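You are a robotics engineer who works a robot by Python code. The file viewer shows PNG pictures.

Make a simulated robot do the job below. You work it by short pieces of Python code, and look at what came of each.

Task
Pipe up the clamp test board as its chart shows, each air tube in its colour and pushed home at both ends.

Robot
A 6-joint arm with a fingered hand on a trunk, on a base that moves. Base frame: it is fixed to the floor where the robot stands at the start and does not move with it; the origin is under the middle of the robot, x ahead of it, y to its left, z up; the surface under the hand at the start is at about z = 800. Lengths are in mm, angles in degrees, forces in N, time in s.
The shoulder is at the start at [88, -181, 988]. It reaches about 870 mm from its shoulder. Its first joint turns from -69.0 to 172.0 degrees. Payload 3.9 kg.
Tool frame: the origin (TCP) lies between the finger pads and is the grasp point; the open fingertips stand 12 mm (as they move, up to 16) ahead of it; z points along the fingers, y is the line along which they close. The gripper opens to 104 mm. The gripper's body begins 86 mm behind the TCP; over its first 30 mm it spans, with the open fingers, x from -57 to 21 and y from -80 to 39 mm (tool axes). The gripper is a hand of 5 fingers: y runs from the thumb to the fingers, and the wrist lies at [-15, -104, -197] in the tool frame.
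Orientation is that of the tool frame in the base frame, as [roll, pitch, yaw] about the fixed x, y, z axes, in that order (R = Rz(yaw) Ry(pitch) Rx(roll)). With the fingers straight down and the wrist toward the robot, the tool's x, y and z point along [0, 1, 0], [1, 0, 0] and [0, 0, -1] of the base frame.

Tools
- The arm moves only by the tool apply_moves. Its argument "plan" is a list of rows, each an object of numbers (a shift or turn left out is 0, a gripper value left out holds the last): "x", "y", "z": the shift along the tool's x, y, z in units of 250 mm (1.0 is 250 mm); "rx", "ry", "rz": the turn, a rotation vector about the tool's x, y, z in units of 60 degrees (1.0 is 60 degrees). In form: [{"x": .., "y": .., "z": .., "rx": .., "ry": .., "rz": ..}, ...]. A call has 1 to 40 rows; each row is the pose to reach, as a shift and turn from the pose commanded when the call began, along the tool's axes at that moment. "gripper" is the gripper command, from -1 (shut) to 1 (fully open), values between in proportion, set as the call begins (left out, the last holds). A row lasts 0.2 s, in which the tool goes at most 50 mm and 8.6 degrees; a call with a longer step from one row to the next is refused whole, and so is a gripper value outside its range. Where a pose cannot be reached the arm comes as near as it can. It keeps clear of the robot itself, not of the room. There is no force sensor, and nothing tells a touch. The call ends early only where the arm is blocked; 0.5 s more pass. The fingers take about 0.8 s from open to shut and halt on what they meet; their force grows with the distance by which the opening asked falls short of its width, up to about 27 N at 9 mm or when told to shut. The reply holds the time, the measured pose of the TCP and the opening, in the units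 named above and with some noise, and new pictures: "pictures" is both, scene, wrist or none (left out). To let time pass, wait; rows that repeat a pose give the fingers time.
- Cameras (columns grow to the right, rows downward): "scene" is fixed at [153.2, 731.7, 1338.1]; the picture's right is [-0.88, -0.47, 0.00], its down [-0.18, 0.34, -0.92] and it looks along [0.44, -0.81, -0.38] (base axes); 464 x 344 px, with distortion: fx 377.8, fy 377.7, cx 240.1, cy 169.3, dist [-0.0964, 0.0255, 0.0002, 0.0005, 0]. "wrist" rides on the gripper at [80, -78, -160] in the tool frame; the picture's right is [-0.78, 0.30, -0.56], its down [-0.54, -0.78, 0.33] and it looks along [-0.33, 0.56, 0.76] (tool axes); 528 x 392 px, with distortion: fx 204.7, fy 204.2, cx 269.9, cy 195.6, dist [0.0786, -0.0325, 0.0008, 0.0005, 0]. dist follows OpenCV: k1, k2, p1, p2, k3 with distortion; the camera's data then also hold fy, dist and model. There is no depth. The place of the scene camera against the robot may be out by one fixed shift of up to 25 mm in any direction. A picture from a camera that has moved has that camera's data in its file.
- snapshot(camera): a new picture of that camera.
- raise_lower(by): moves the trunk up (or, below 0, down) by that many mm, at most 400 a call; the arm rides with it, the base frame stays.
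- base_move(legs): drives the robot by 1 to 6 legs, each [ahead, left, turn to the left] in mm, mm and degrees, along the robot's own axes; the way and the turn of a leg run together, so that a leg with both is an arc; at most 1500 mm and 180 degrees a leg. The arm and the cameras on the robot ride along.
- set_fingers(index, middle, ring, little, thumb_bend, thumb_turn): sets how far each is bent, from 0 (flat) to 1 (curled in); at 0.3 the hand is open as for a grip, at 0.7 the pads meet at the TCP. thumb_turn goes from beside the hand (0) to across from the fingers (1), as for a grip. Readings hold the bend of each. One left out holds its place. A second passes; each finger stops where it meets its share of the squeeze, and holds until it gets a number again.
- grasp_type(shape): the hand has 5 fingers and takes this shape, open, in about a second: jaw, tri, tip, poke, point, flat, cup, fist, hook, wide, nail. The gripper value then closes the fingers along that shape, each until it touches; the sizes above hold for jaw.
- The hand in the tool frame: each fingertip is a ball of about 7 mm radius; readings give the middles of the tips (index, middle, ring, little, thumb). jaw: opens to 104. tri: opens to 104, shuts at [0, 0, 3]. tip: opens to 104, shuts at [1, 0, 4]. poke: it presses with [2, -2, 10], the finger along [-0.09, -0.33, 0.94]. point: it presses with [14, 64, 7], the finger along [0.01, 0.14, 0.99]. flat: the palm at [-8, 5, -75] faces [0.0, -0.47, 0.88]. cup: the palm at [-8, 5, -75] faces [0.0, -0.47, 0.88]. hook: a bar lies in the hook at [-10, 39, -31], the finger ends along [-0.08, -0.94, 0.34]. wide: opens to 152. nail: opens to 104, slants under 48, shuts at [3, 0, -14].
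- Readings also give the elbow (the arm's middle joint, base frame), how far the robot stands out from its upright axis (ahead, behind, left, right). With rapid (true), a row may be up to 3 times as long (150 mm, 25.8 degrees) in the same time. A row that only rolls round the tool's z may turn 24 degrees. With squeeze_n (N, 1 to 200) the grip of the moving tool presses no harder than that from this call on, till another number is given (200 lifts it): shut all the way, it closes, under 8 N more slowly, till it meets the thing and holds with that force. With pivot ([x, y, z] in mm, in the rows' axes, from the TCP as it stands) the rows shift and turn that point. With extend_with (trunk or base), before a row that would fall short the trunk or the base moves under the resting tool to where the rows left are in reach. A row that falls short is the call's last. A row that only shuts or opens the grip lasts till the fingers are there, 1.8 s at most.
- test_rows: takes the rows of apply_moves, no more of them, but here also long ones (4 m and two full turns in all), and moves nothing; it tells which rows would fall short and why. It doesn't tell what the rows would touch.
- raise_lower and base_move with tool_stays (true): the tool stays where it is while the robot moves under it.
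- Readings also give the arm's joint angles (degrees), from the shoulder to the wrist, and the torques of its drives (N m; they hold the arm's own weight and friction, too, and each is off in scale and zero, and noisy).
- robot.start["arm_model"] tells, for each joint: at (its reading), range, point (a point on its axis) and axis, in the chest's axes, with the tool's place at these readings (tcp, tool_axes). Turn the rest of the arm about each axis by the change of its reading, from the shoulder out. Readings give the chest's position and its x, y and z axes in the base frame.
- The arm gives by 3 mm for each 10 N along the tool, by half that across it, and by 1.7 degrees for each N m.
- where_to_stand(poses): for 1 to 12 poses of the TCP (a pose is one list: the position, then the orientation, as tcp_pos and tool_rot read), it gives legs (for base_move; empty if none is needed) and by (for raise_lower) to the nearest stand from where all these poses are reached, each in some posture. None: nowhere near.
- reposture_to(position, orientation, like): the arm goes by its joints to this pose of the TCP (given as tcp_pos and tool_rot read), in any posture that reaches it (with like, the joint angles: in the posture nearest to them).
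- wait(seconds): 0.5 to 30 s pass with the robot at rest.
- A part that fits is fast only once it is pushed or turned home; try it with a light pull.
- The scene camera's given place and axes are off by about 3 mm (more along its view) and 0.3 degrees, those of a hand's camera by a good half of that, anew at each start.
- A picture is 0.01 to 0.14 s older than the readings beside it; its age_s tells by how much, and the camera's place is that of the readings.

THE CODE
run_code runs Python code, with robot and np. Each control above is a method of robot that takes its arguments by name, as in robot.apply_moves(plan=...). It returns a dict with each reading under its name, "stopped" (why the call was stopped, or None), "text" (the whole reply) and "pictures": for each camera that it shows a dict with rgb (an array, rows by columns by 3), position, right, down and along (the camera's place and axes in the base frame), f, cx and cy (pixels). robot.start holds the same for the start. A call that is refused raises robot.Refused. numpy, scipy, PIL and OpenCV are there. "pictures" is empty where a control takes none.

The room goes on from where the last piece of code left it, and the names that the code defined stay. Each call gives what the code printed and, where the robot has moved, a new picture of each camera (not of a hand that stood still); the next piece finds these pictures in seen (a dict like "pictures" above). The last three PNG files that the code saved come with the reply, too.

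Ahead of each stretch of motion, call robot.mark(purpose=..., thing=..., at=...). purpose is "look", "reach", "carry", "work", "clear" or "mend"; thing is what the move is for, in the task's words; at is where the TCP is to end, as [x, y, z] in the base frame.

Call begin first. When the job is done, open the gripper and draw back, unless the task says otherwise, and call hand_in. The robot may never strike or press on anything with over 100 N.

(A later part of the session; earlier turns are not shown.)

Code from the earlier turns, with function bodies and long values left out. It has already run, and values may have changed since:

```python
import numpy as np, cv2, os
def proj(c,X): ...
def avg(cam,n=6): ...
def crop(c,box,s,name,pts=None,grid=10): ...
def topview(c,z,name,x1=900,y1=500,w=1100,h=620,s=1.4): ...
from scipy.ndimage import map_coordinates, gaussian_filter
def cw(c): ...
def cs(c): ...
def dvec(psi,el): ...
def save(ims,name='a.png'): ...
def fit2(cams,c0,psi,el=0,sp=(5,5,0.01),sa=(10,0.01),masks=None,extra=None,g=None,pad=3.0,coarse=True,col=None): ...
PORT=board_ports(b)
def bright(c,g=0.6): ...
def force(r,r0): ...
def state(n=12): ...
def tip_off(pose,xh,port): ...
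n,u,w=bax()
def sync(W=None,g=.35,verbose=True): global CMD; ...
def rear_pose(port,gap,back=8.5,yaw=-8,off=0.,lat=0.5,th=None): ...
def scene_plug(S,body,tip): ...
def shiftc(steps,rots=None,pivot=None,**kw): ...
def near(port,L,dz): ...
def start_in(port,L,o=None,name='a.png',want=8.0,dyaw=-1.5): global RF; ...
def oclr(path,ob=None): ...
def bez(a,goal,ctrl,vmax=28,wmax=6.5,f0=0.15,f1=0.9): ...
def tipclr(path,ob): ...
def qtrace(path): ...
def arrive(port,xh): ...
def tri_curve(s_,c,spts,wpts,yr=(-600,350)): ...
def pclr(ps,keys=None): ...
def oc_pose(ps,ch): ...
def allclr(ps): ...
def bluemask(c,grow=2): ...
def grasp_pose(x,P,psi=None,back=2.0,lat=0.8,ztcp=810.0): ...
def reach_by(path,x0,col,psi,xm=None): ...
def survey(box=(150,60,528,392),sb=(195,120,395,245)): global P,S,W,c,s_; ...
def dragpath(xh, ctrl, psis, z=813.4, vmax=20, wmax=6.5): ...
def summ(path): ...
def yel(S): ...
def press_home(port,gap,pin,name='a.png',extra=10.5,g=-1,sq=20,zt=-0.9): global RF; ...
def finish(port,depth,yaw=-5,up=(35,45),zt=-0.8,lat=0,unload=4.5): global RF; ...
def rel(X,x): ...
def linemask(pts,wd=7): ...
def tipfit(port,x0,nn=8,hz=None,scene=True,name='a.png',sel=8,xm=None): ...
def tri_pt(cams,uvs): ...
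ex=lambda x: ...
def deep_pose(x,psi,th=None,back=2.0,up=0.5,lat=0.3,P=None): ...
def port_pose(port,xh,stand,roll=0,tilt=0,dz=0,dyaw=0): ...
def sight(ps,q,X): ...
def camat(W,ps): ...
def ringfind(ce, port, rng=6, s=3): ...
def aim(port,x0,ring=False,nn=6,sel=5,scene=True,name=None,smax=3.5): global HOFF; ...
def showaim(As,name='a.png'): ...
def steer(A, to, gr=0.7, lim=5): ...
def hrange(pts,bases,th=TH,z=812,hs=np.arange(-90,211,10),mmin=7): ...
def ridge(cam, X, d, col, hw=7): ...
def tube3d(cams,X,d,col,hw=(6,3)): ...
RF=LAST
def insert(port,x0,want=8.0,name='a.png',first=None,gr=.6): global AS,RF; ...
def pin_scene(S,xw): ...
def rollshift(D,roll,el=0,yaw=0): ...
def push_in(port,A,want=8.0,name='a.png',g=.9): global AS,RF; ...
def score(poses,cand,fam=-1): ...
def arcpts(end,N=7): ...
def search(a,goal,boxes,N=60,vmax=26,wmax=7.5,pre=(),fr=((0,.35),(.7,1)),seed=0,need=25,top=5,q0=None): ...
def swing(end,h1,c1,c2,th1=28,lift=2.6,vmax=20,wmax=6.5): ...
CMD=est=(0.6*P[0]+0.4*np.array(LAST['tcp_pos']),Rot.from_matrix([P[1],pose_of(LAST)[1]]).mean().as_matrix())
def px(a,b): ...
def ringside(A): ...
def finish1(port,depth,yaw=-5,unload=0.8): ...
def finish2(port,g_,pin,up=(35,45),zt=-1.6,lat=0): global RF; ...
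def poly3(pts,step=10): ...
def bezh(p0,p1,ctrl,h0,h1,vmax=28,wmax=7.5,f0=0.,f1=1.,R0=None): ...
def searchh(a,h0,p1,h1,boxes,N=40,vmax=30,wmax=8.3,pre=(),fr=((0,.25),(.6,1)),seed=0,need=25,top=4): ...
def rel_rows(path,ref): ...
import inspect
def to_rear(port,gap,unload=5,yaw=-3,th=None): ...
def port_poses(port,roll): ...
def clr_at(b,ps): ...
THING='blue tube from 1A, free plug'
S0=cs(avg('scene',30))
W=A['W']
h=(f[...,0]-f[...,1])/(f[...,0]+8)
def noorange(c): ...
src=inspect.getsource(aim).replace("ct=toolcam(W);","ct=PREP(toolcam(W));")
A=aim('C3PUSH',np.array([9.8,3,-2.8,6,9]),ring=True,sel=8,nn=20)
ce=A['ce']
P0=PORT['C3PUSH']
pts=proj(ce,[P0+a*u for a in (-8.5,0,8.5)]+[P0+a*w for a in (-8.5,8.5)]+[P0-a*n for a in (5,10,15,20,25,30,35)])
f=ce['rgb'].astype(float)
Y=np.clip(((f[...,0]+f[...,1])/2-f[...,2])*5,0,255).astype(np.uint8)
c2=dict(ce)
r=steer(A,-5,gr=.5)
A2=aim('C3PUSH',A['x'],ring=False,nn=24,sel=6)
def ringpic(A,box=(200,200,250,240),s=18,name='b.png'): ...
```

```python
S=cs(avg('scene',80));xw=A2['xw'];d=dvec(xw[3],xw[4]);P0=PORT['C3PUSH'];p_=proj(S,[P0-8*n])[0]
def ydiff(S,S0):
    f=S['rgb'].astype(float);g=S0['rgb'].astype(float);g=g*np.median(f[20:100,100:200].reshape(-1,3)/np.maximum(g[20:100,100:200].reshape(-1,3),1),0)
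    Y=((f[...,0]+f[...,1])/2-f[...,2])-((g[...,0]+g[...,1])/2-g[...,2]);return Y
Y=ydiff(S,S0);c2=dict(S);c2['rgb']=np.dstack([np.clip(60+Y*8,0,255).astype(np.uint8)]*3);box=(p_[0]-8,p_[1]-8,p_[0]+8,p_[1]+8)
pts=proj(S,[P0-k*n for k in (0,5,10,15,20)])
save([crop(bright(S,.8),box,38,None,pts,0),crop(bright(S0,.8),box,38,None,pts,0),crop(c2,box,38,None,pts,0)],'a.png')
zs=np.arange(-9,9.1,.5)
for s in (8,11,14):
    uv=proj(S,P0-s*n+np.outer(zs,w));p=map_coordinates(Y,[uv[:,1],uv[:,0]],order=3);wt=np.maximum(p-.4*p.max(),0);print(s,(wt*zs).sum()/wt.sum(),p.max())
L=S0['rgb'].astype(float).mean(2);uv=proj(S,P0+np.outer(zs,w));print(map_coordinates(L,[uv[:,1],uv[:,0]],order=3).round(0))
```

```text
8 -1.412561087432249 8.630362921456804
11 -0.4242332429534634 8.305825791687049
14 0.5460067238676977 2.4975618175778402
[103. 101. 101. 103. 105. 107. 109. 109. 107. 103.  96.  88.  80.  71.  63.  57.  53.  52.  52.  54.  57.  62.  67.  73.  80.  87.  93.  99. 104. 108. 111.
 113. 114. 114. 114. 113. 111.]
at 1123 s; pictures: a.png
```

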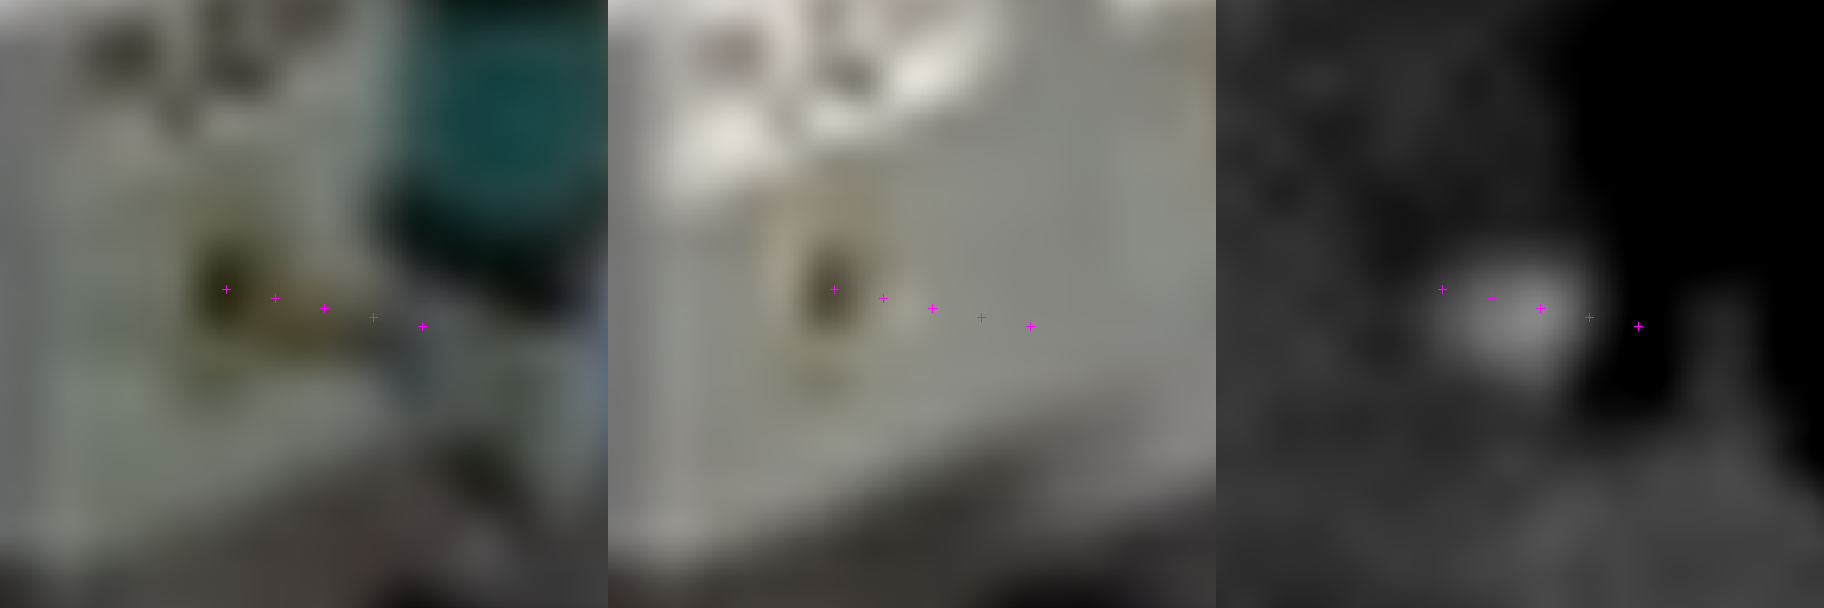

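```python
A2['o']=np.array([-5.4,0.1,-0.7])
A=push_in('C3PUSH',A2)
```

```text
in hand [ 9.   2.6 -2.8  2.2  1. ] e 9.6 tip [ 2.1 -1.8 -1.7] yaw -3.3 el -6.5 visw 9.5 centre [-0.3  1.3]
F [0.8 0.3 0.1]
in hand [ 8.   2.4 -2.8  3.4  0.7] e 9.1 tip [ 3.7 -2.  -2.8] yaw -2.1 el -7.0 visw 9.4 centre [-1.1  0.4]
F [3.2 1.3 0.9] [0.9, 9.0, 3.9] [0.9, -12.9, 2.3]
in hand [ 7.6  2.  -2.8  2.8  0.9] e 9.0 tip [ 8.1 -2.3 -3.9] yaw -2.6 el -6.9 visw 9.2 centre [-1.1 -0.8]
F [3.1 2.  0.8] [0.9, 9.0, 3.9] [-0.1, -12.0, 3.5]
at 1125 s; pictures: scene, wrist, a.png
```

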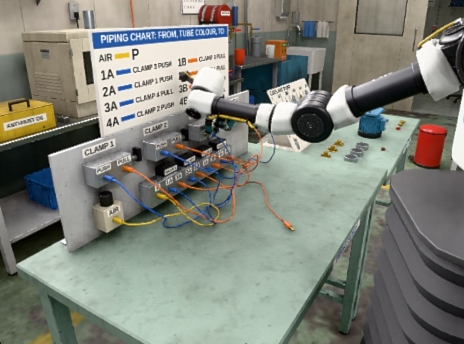

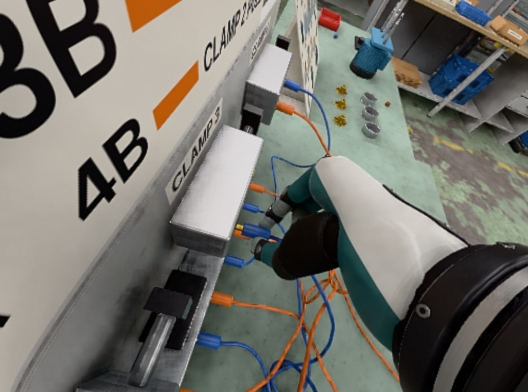

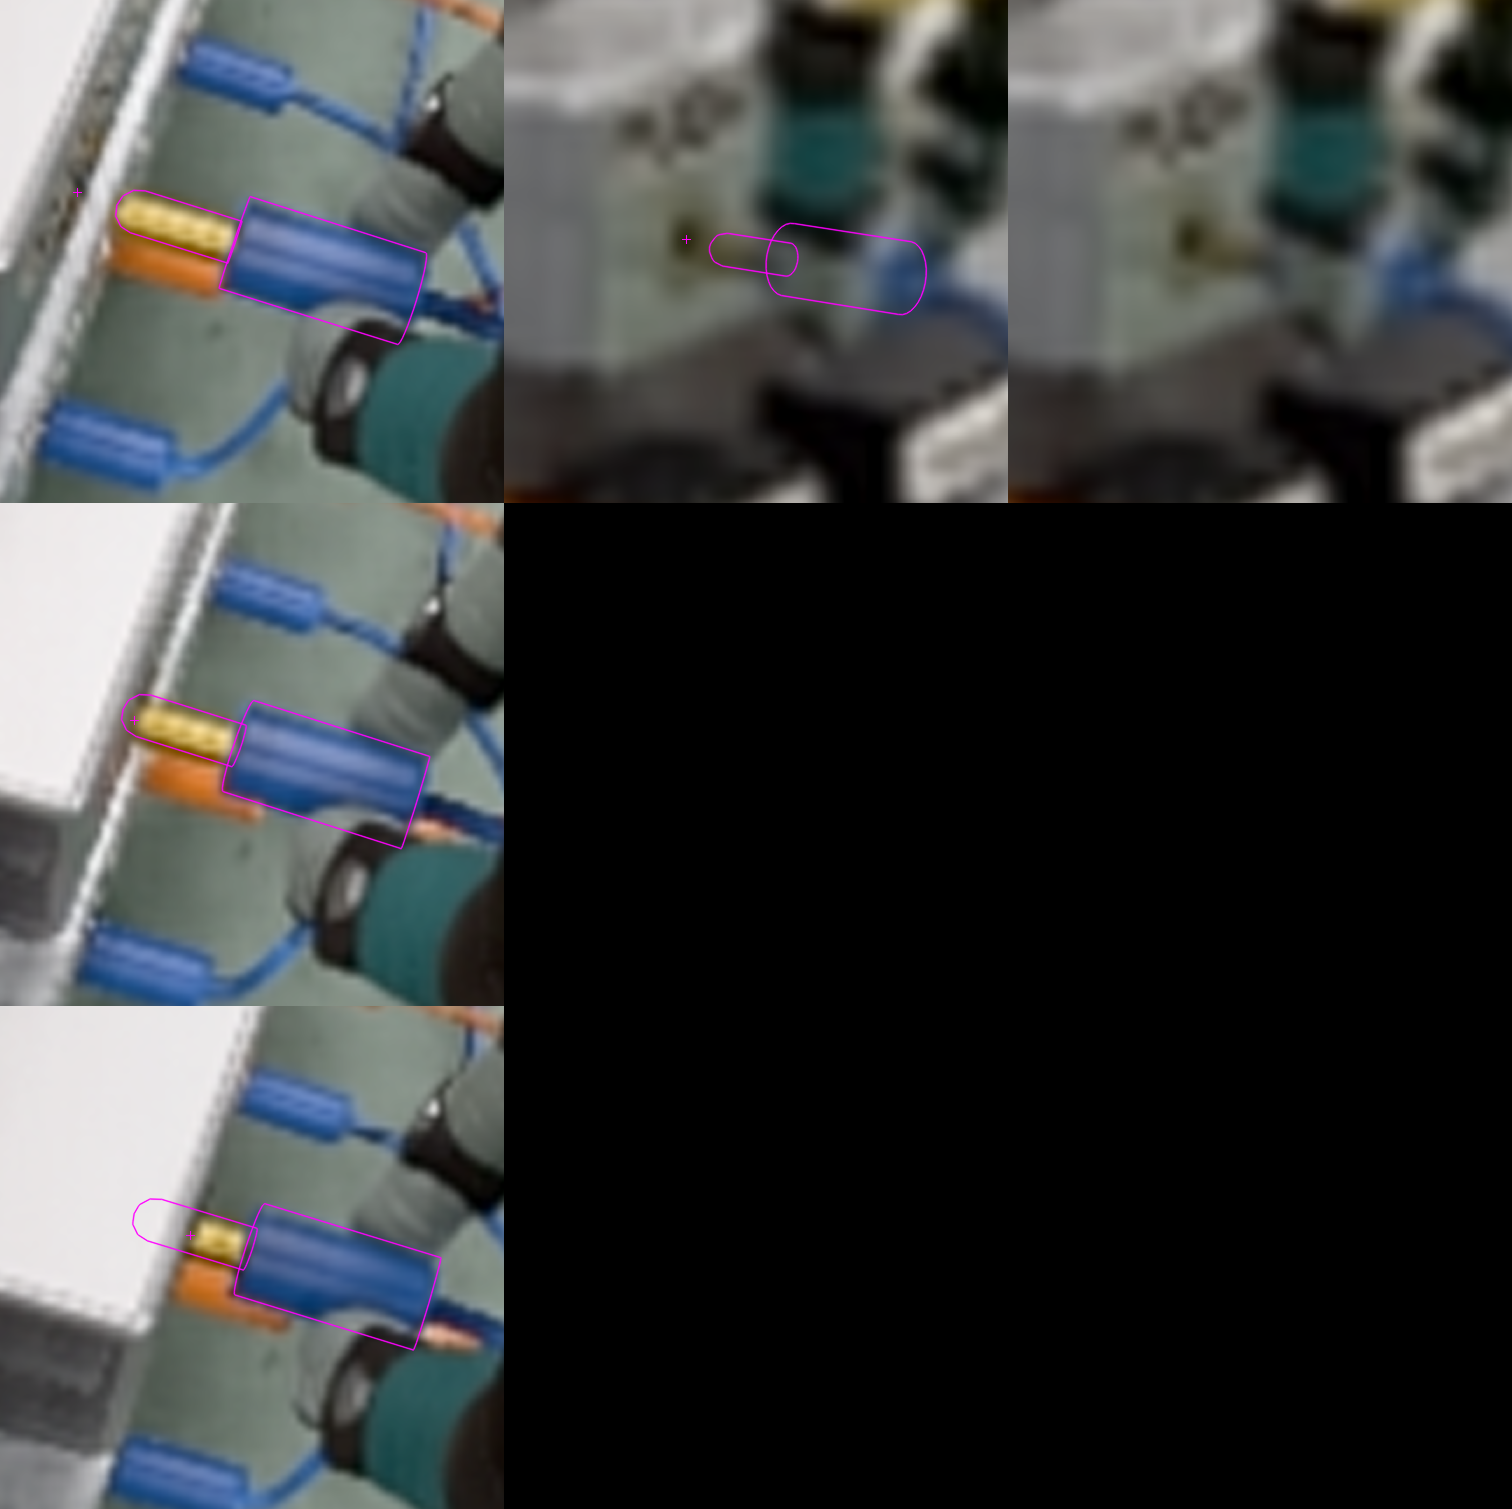

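```python
r=shiftc([(1.8,.2,.3),(3.6,.4,.5)]);A=aim('C3PUSH',A['x'],scene=False,sel=3);print(force(r,RF),r['fingertips'][0],r['fingertips'][4]);showaim([A])
S=cs(avg('scene',40));p_=proj(S,[PORT['C3PUSH']-25*n])[0]
crop(bright(S,.8),(p_[0]-16,p_[1]-12,p_[0]+22,p_[1]+22),24,'b.png',proj(S,[PORT['C3PUSH']-k*n for k in (0,10,20,30,40,50)]),0);print(allclr(rear_pose('C3PUSH',5,yaw=-5)),allclr(rear_pose('C3PUSH',-7,yaw=-5)))
```

```text
in hand [ 5.6  2.2 -2.8  1.8  1.7] e 8.5 tip [ 8.9 -1.9 -2.4] yaw -3.6 el -6.0 visw 9.0 centre [-0.3  0.4]
[6.  2.2 1.1] [0.9, 9.0, 3.9] [-1.0, -12.0, 2.1]
([43.0, 23.0, 0.0, 57.0, -26.0, -87.0, 113.0], 'mg 28 sv 78 board 29 table 167', {}) ([46.0, 23.0, 0.0, 52.0, -27.0, -85.0, 114.0], 'mg 30 sv 71 board 17 table 167', {})
at 1126 s; pictures: scene, wrist, a.png, b.png
```

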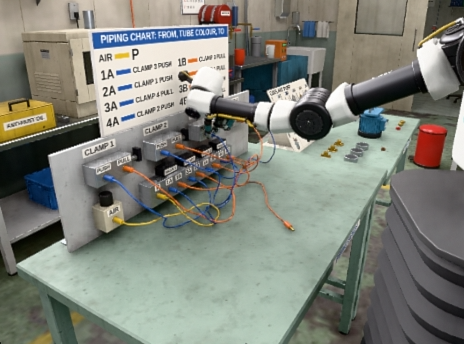

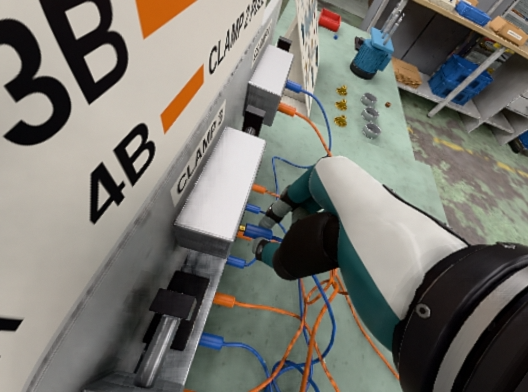

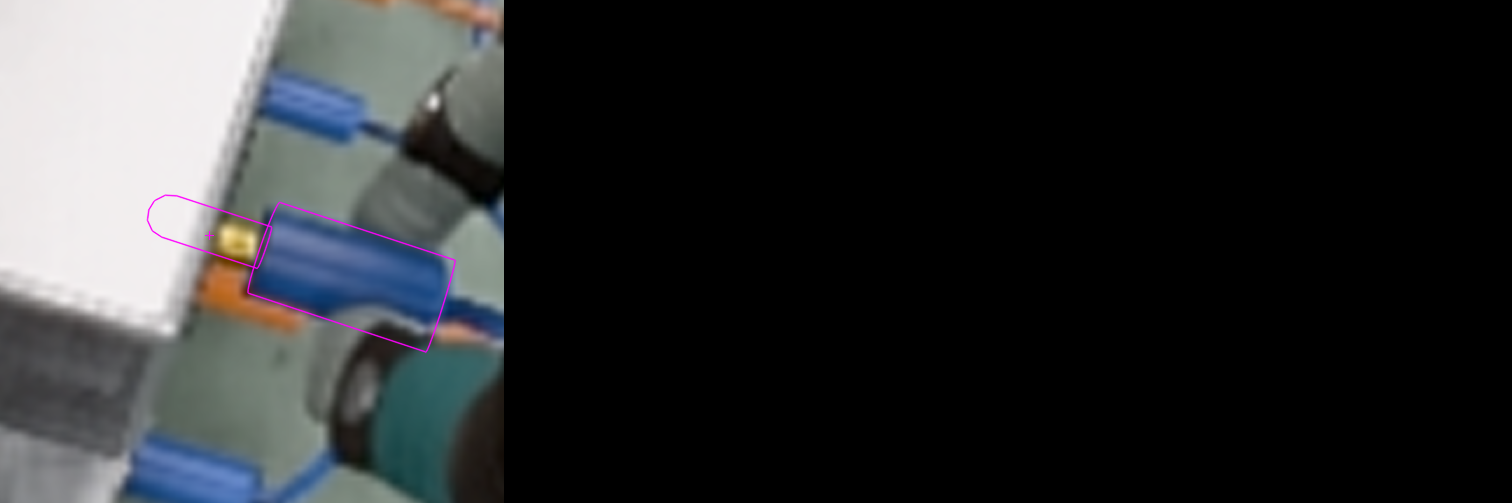

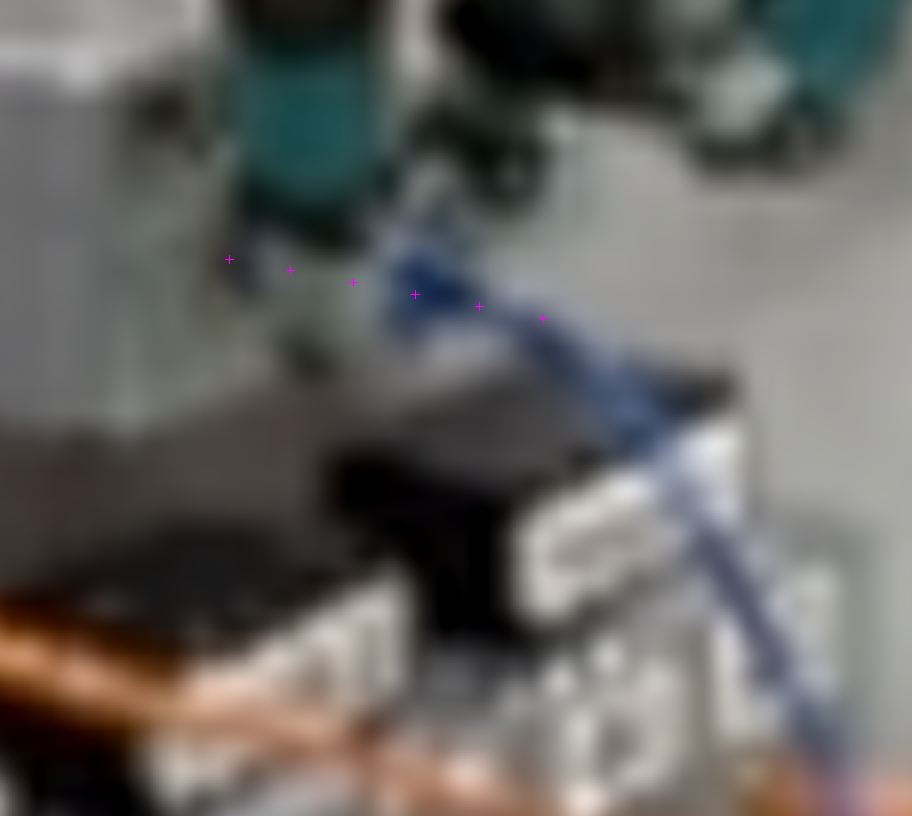

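```python
sync(A['W'],g=.6)
g_,pin=finish1('C3PUSH',9.2)
```

```text
measured - commanded [-1.9 -0.1 -2.7]
rows 5 ikerr 0.0 margin 27 sv 52 dq 9 board 13 table 182 q end [ 42.  23.   0.  58. -26. -88. 113.]
gap 5.6 left -0.4 yaw 1.6 pinch [-39.2   0.9   0.1]
at 1128 s; pictures: scene, wrist, a.png
```

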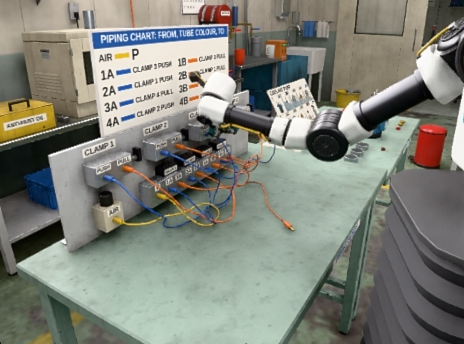

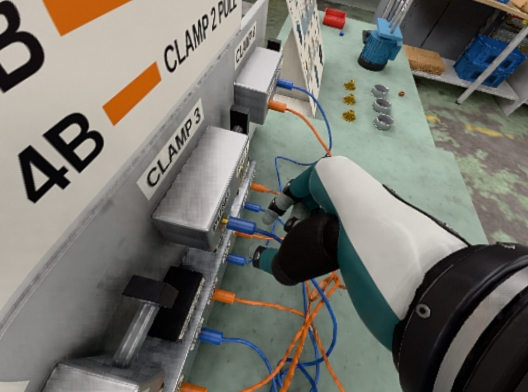

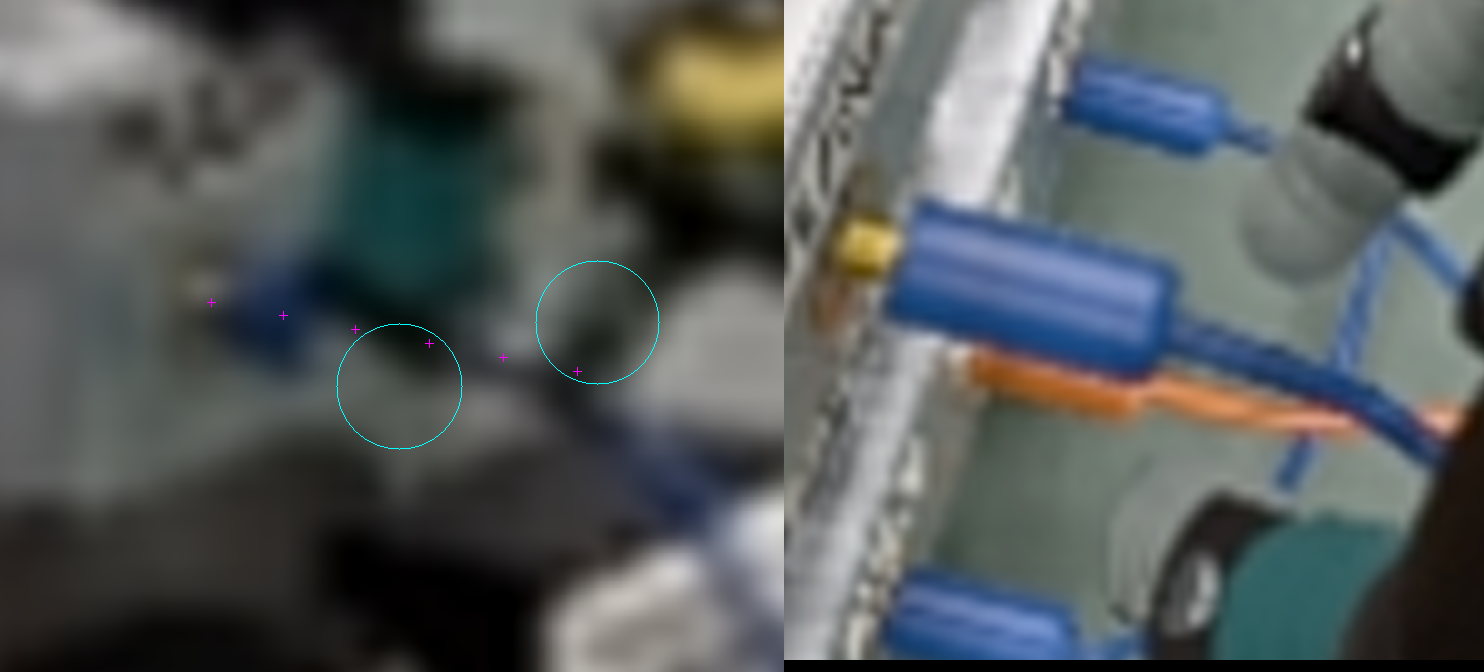

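```python
I=finish2('C3PUSH',g_,pin,zt=-1.5,up=(45,35))
```

```text
[1.8, 7.2, 4.5] [0.7, -9.7, 2.9]
F [22.7  1.1 -1.5] [2.0, 3.9, 3.8] [-1.4, -8.8, 3.4]
gap 1.1 left -0.4 yaw 0.4 pinch [-30.8  -2.1  -1. ]
pull F [-1.4  1.4 -2. ] [2.0, 3.9, 3.8] [-0.8, -8.2, 3.8]
gap 0.9 left -0.7 yaw 0.5 pinch [-34.4  -2.1  -0.1]
pnp: too few ['C3PULL']
front (in,left,up) [ 0.  0. -0.] yaw -0.2 el 1.8 e 7.7 | centre in level frame [ 71.3   6.6 -35.9]
measured - commanded [ 1.   1.9 -0.3]
at 1135 s; pictures: scene, wrist, a.png, b.png
```

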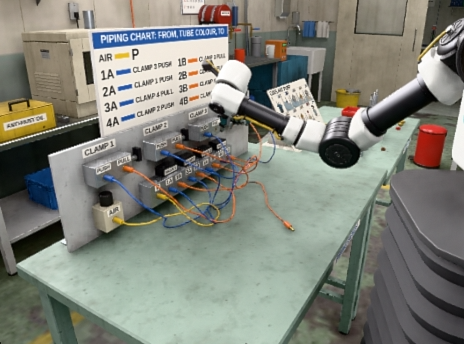

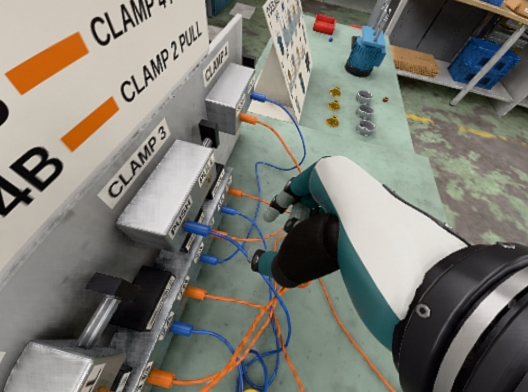

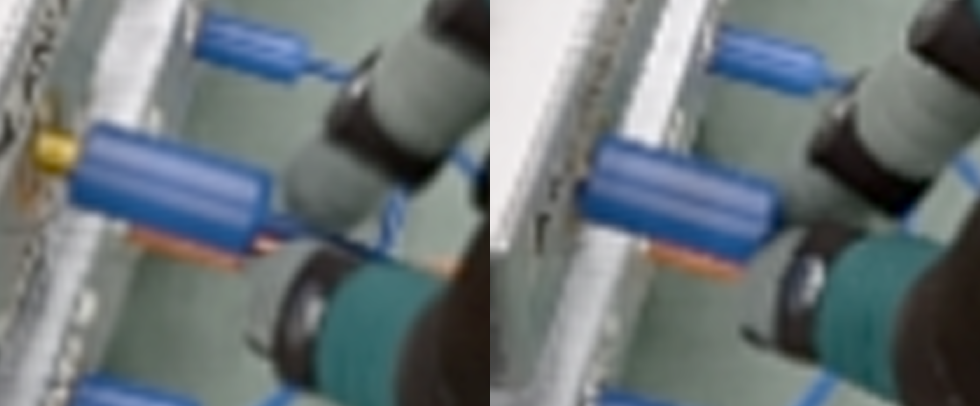

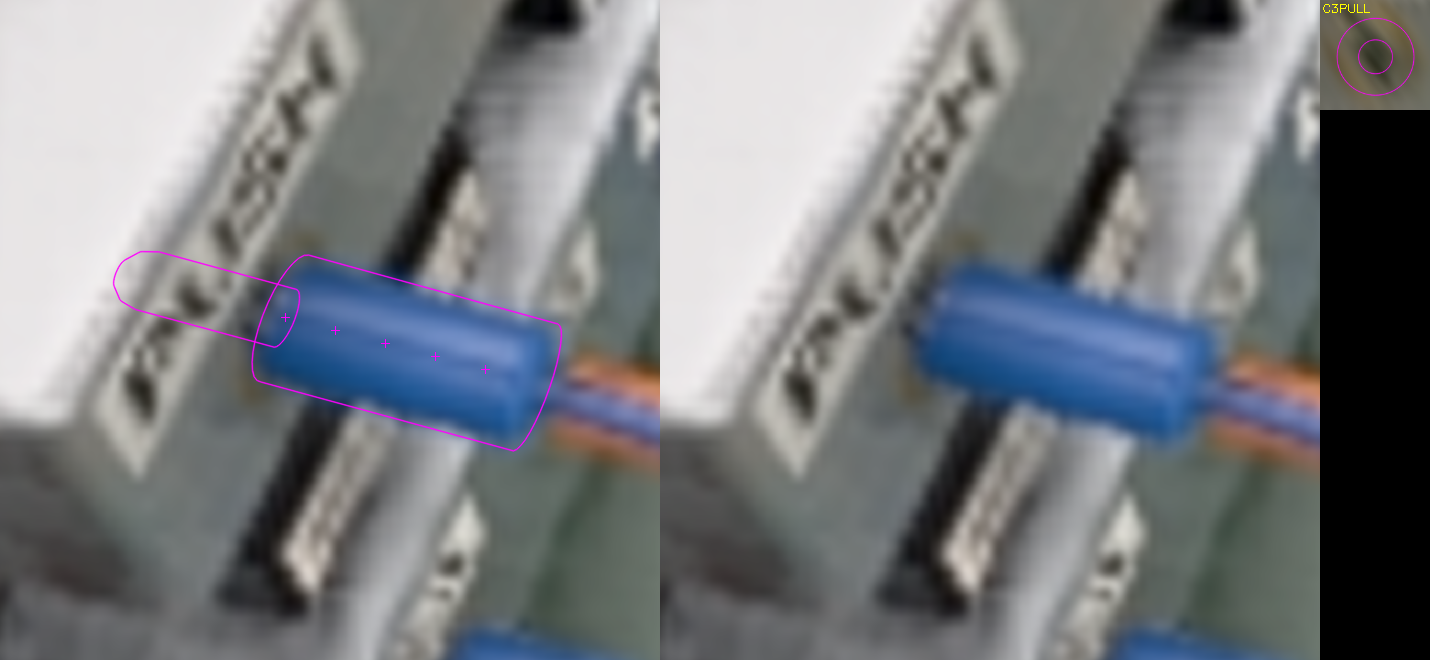

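```python
S=cs(avg('scene',50));W,P=state(30);c=cw(W)
crop(bright(S,.9),(165,115,305,245),13,'s.png',None,10)
crop(bright(c,.9),(200,140,420,392),7,'w.png',None,10)
topview(S,802,'c.png',x1=820,y1=350,w=1000,h=520,s=1.4)
xH=scene_plug(S,(287.5,225),(293.3,229.3))
```

```text
plug [453.2 -98.2 143.5] sd [0.6 0.6 1.3] e 5.4
at 1135 s; pictures: s.png, w.png, c.png
```

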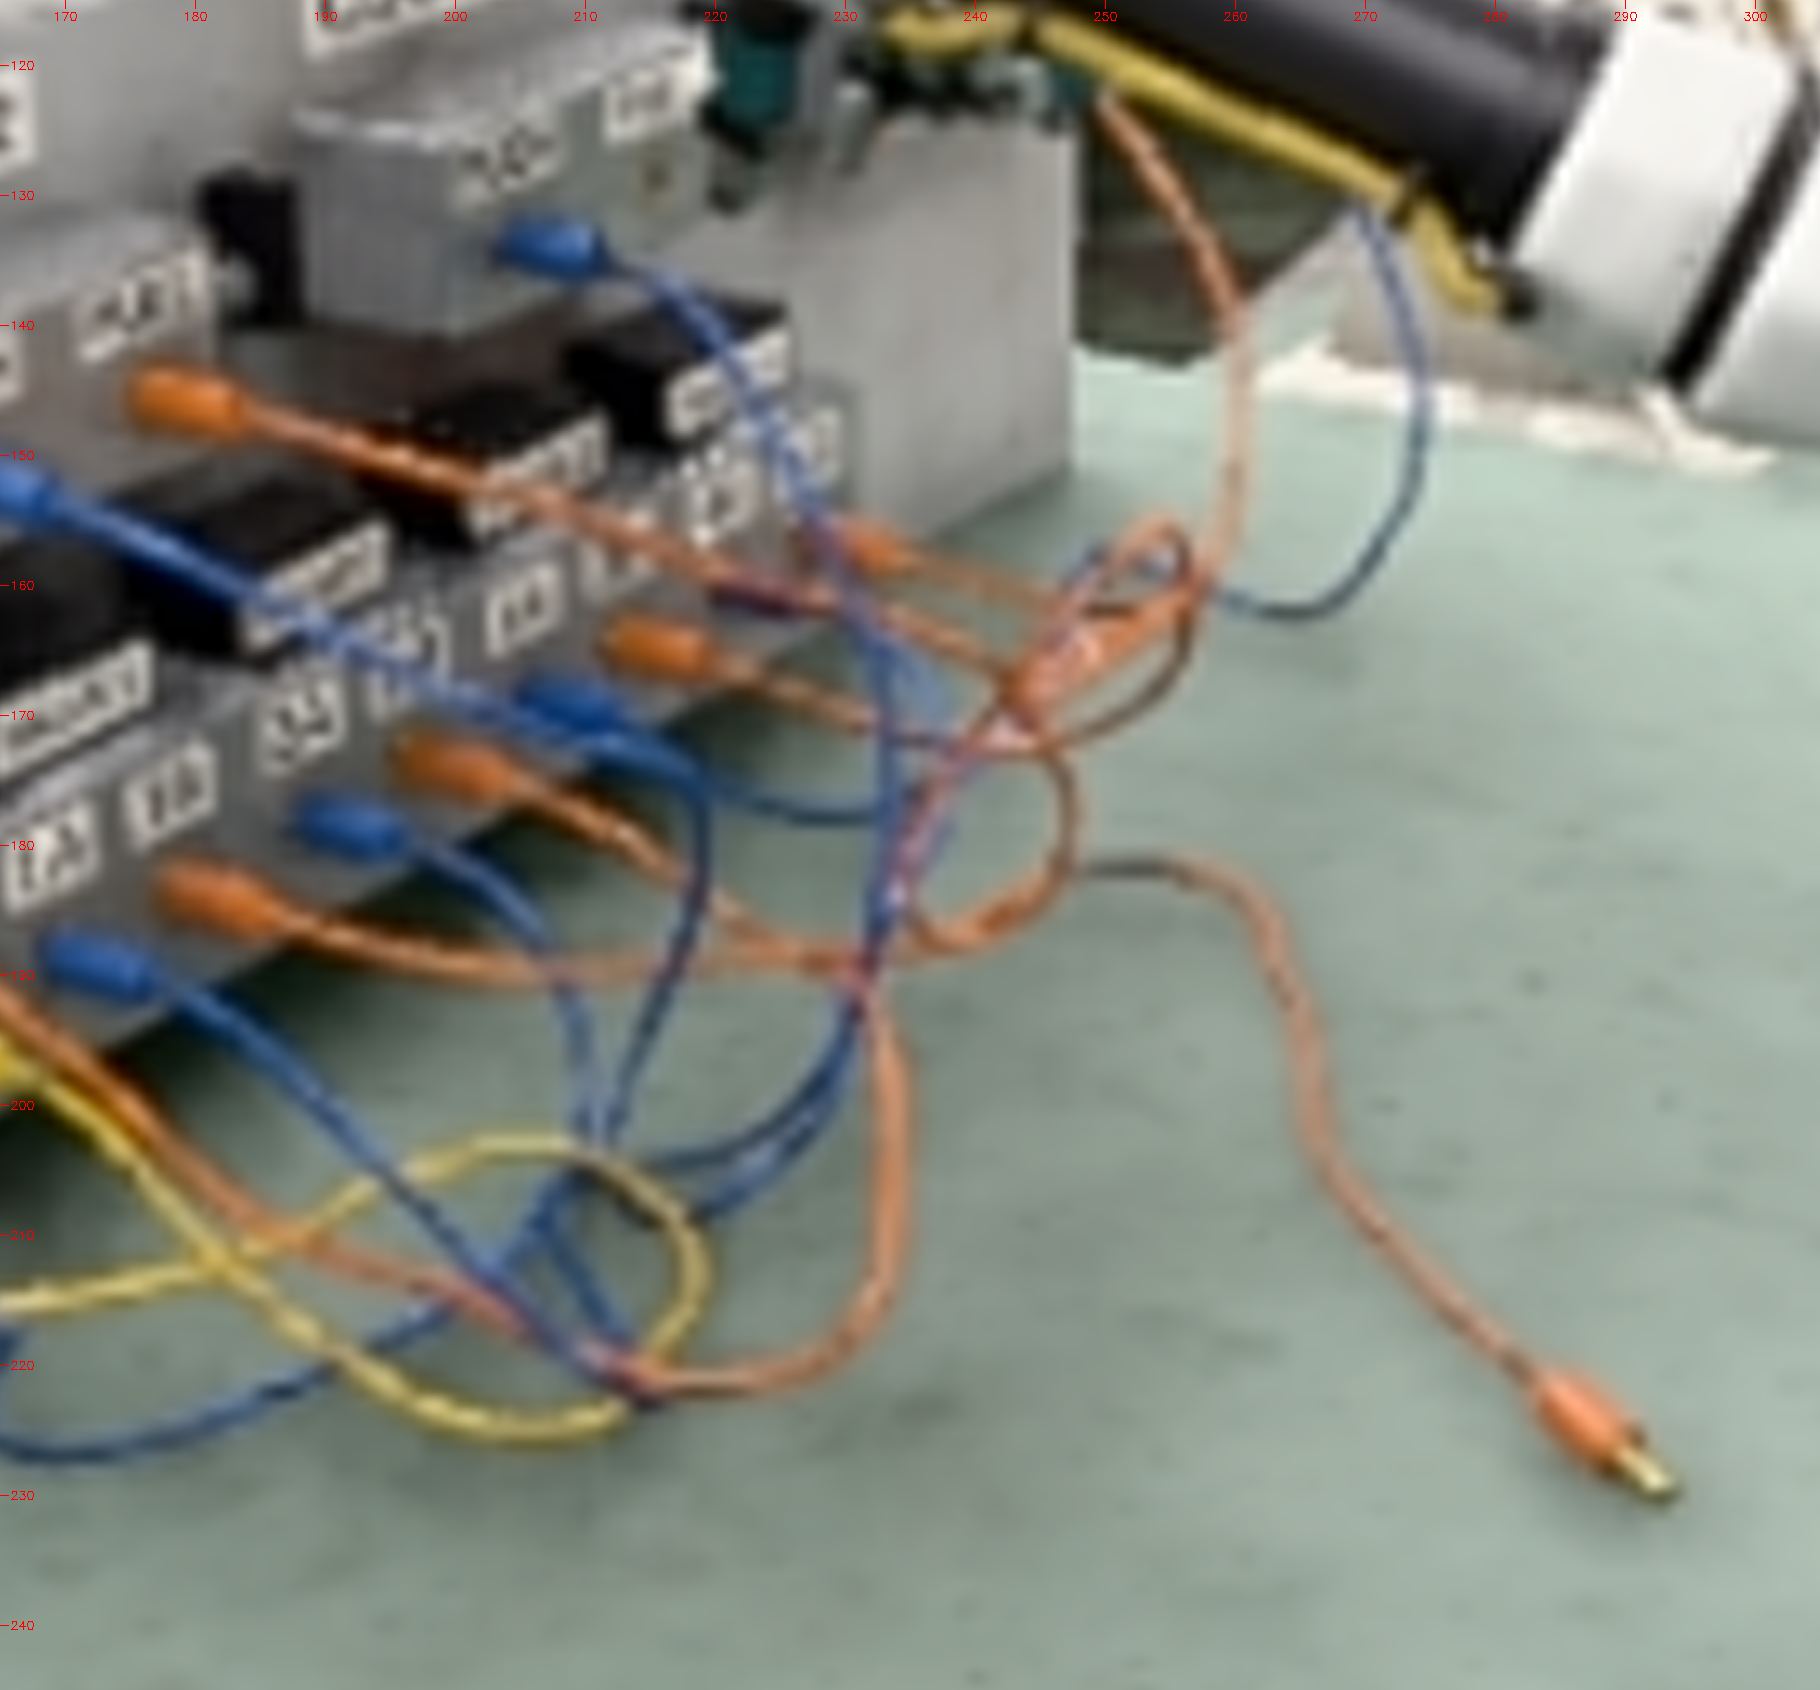

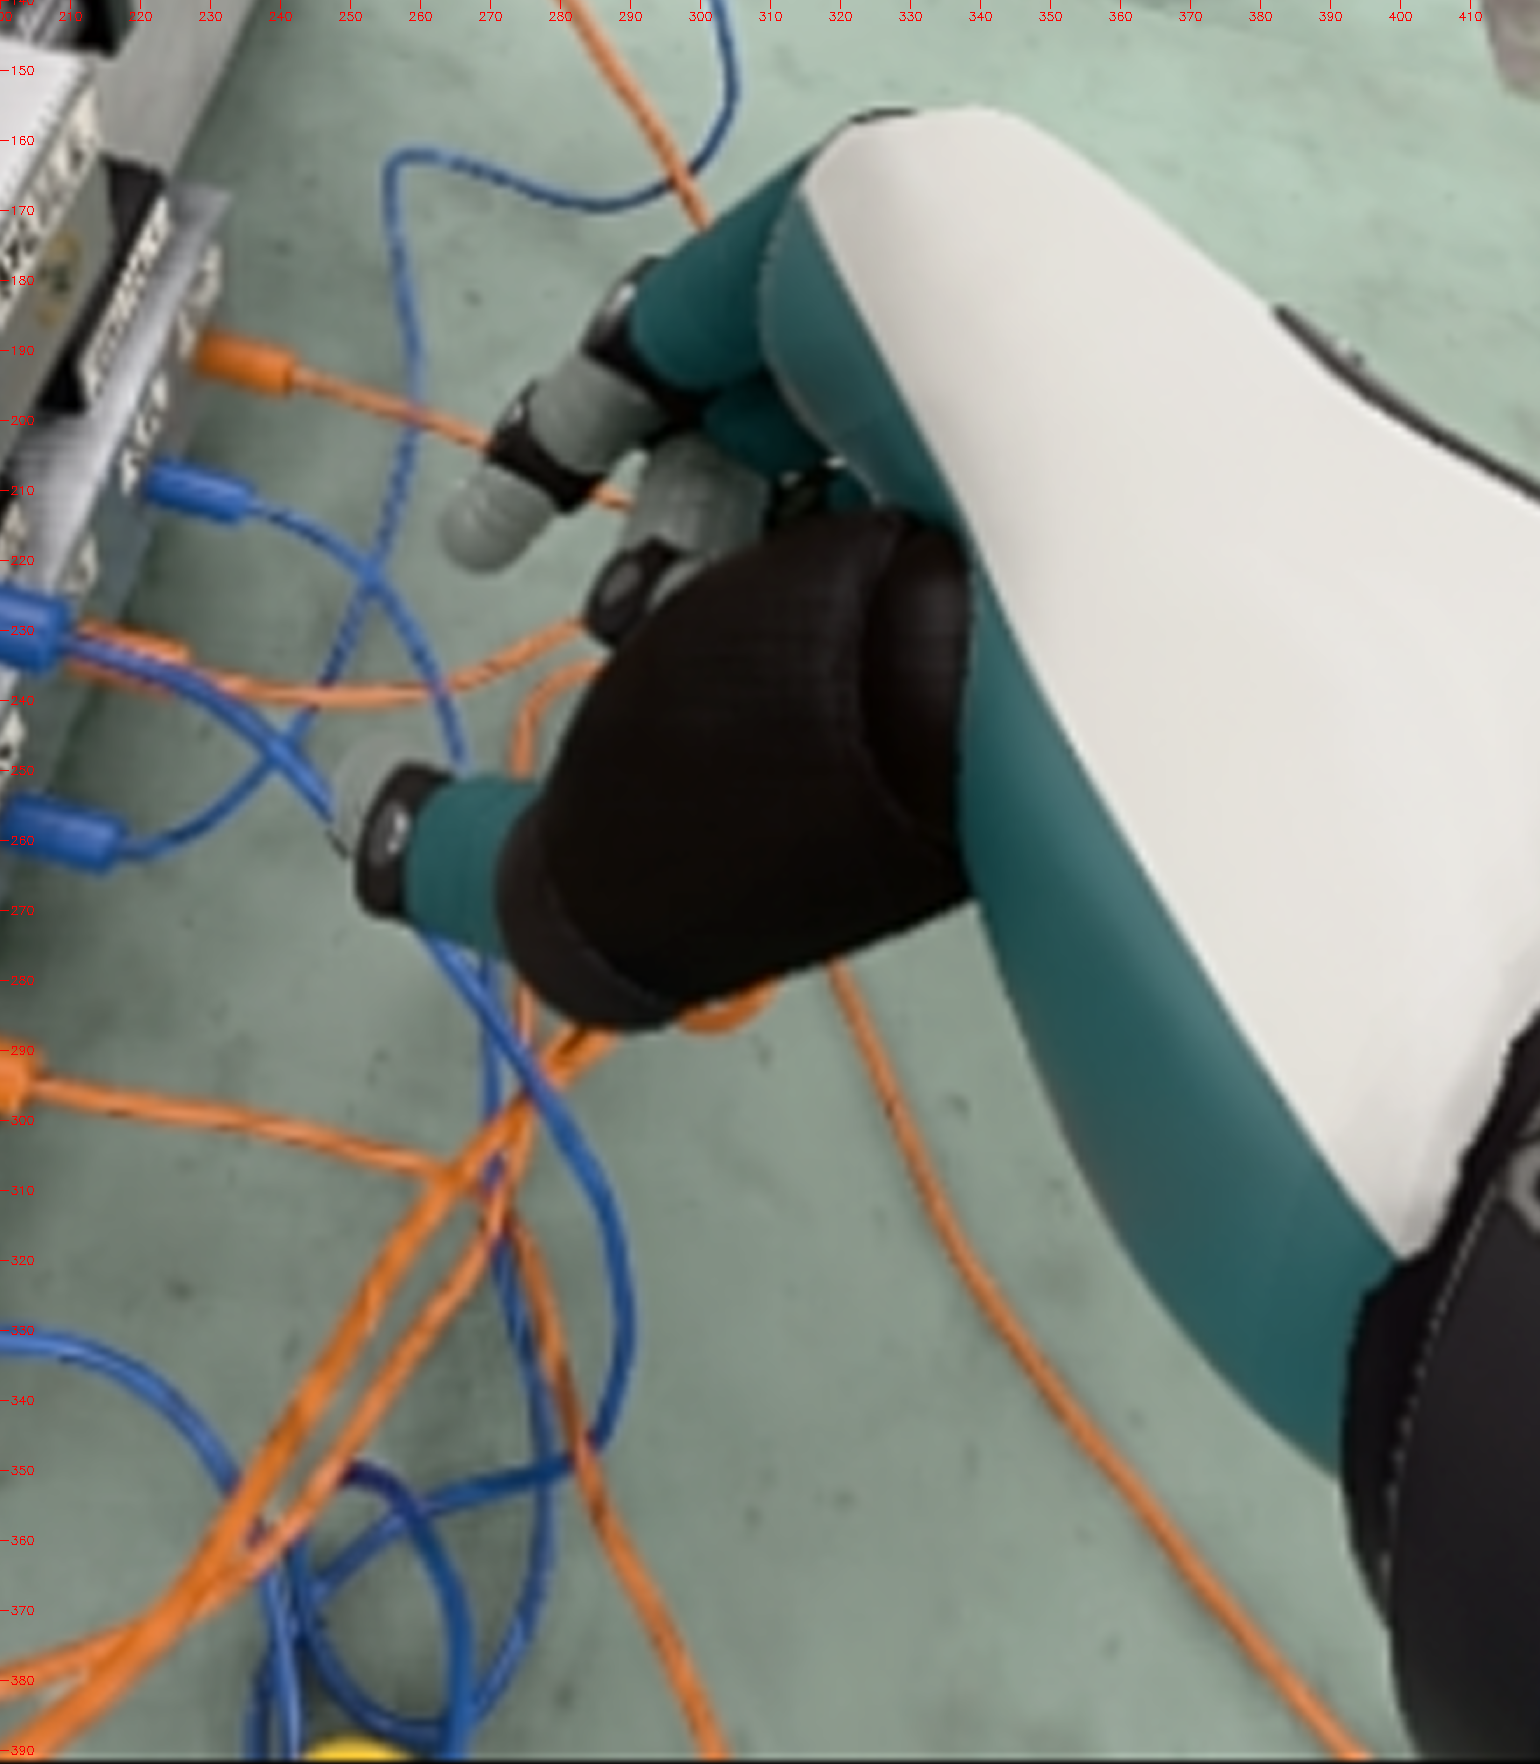

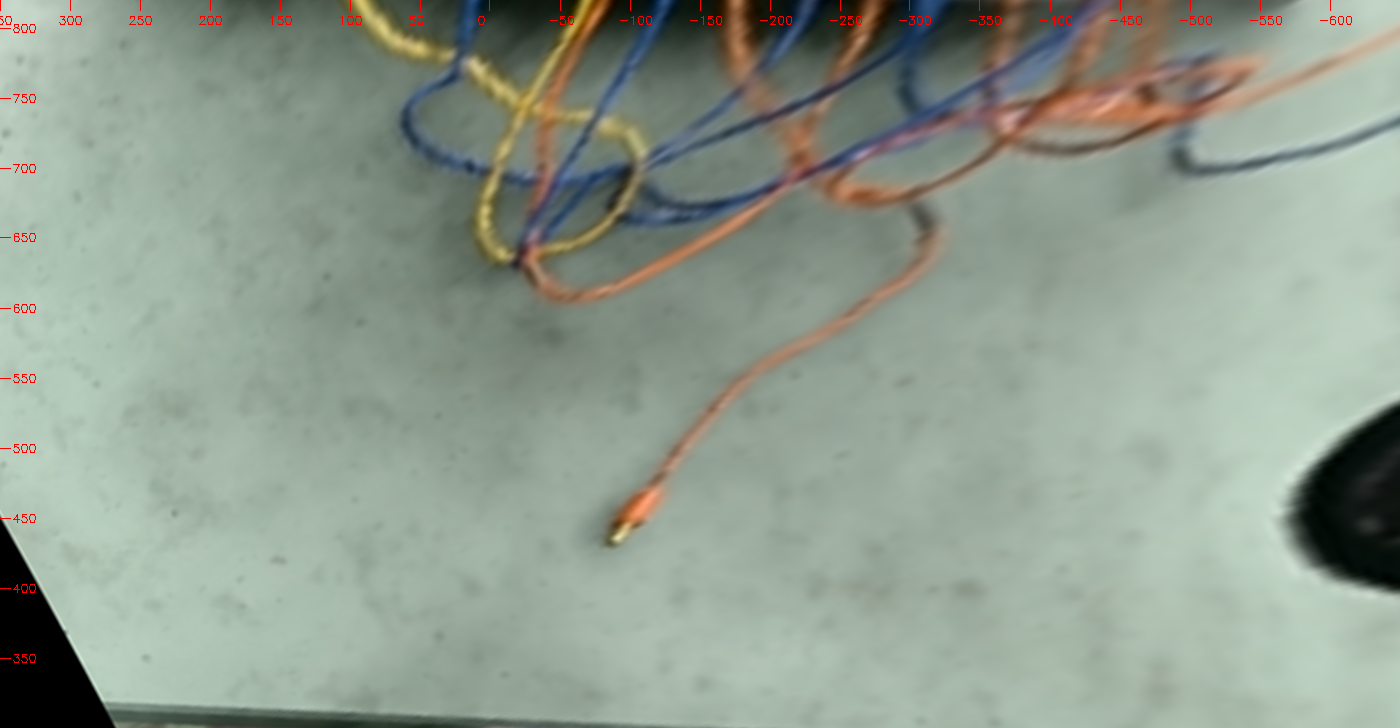

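```python
import linecache,re
keys=sorted([k_ for k_ in linecache.cache if re.fullmatch(r'code\d+',k_)],key=lambda s:int(s[4:]));print(len(keys),keys[-1])
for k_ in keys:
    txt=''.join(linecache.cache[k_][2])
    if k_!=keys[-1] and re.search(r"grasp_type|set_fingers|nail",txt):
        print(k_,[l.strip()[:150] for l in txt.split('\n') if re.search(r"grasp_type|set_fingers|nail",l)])
```

```text
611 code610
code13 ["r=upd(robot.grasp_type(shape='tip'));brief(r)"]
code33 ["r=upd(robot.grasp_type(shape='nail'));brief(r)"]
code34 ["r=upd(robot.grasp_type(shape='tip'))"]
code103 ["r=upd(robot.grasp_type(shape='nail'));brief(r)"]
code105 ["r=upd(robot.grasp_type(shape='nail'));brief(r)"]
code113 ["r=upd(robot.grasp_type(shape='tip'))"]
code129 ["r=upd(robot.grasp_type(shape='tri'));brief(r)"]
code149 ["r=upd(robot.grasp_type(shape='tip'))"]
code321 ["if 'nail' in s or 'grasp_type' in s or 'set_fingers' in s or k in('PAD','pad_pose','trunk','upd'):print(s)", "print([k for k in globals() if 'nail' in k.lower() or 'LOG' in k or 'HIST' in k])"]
at 1135 s; pictures: none, as the robot has not moved
```

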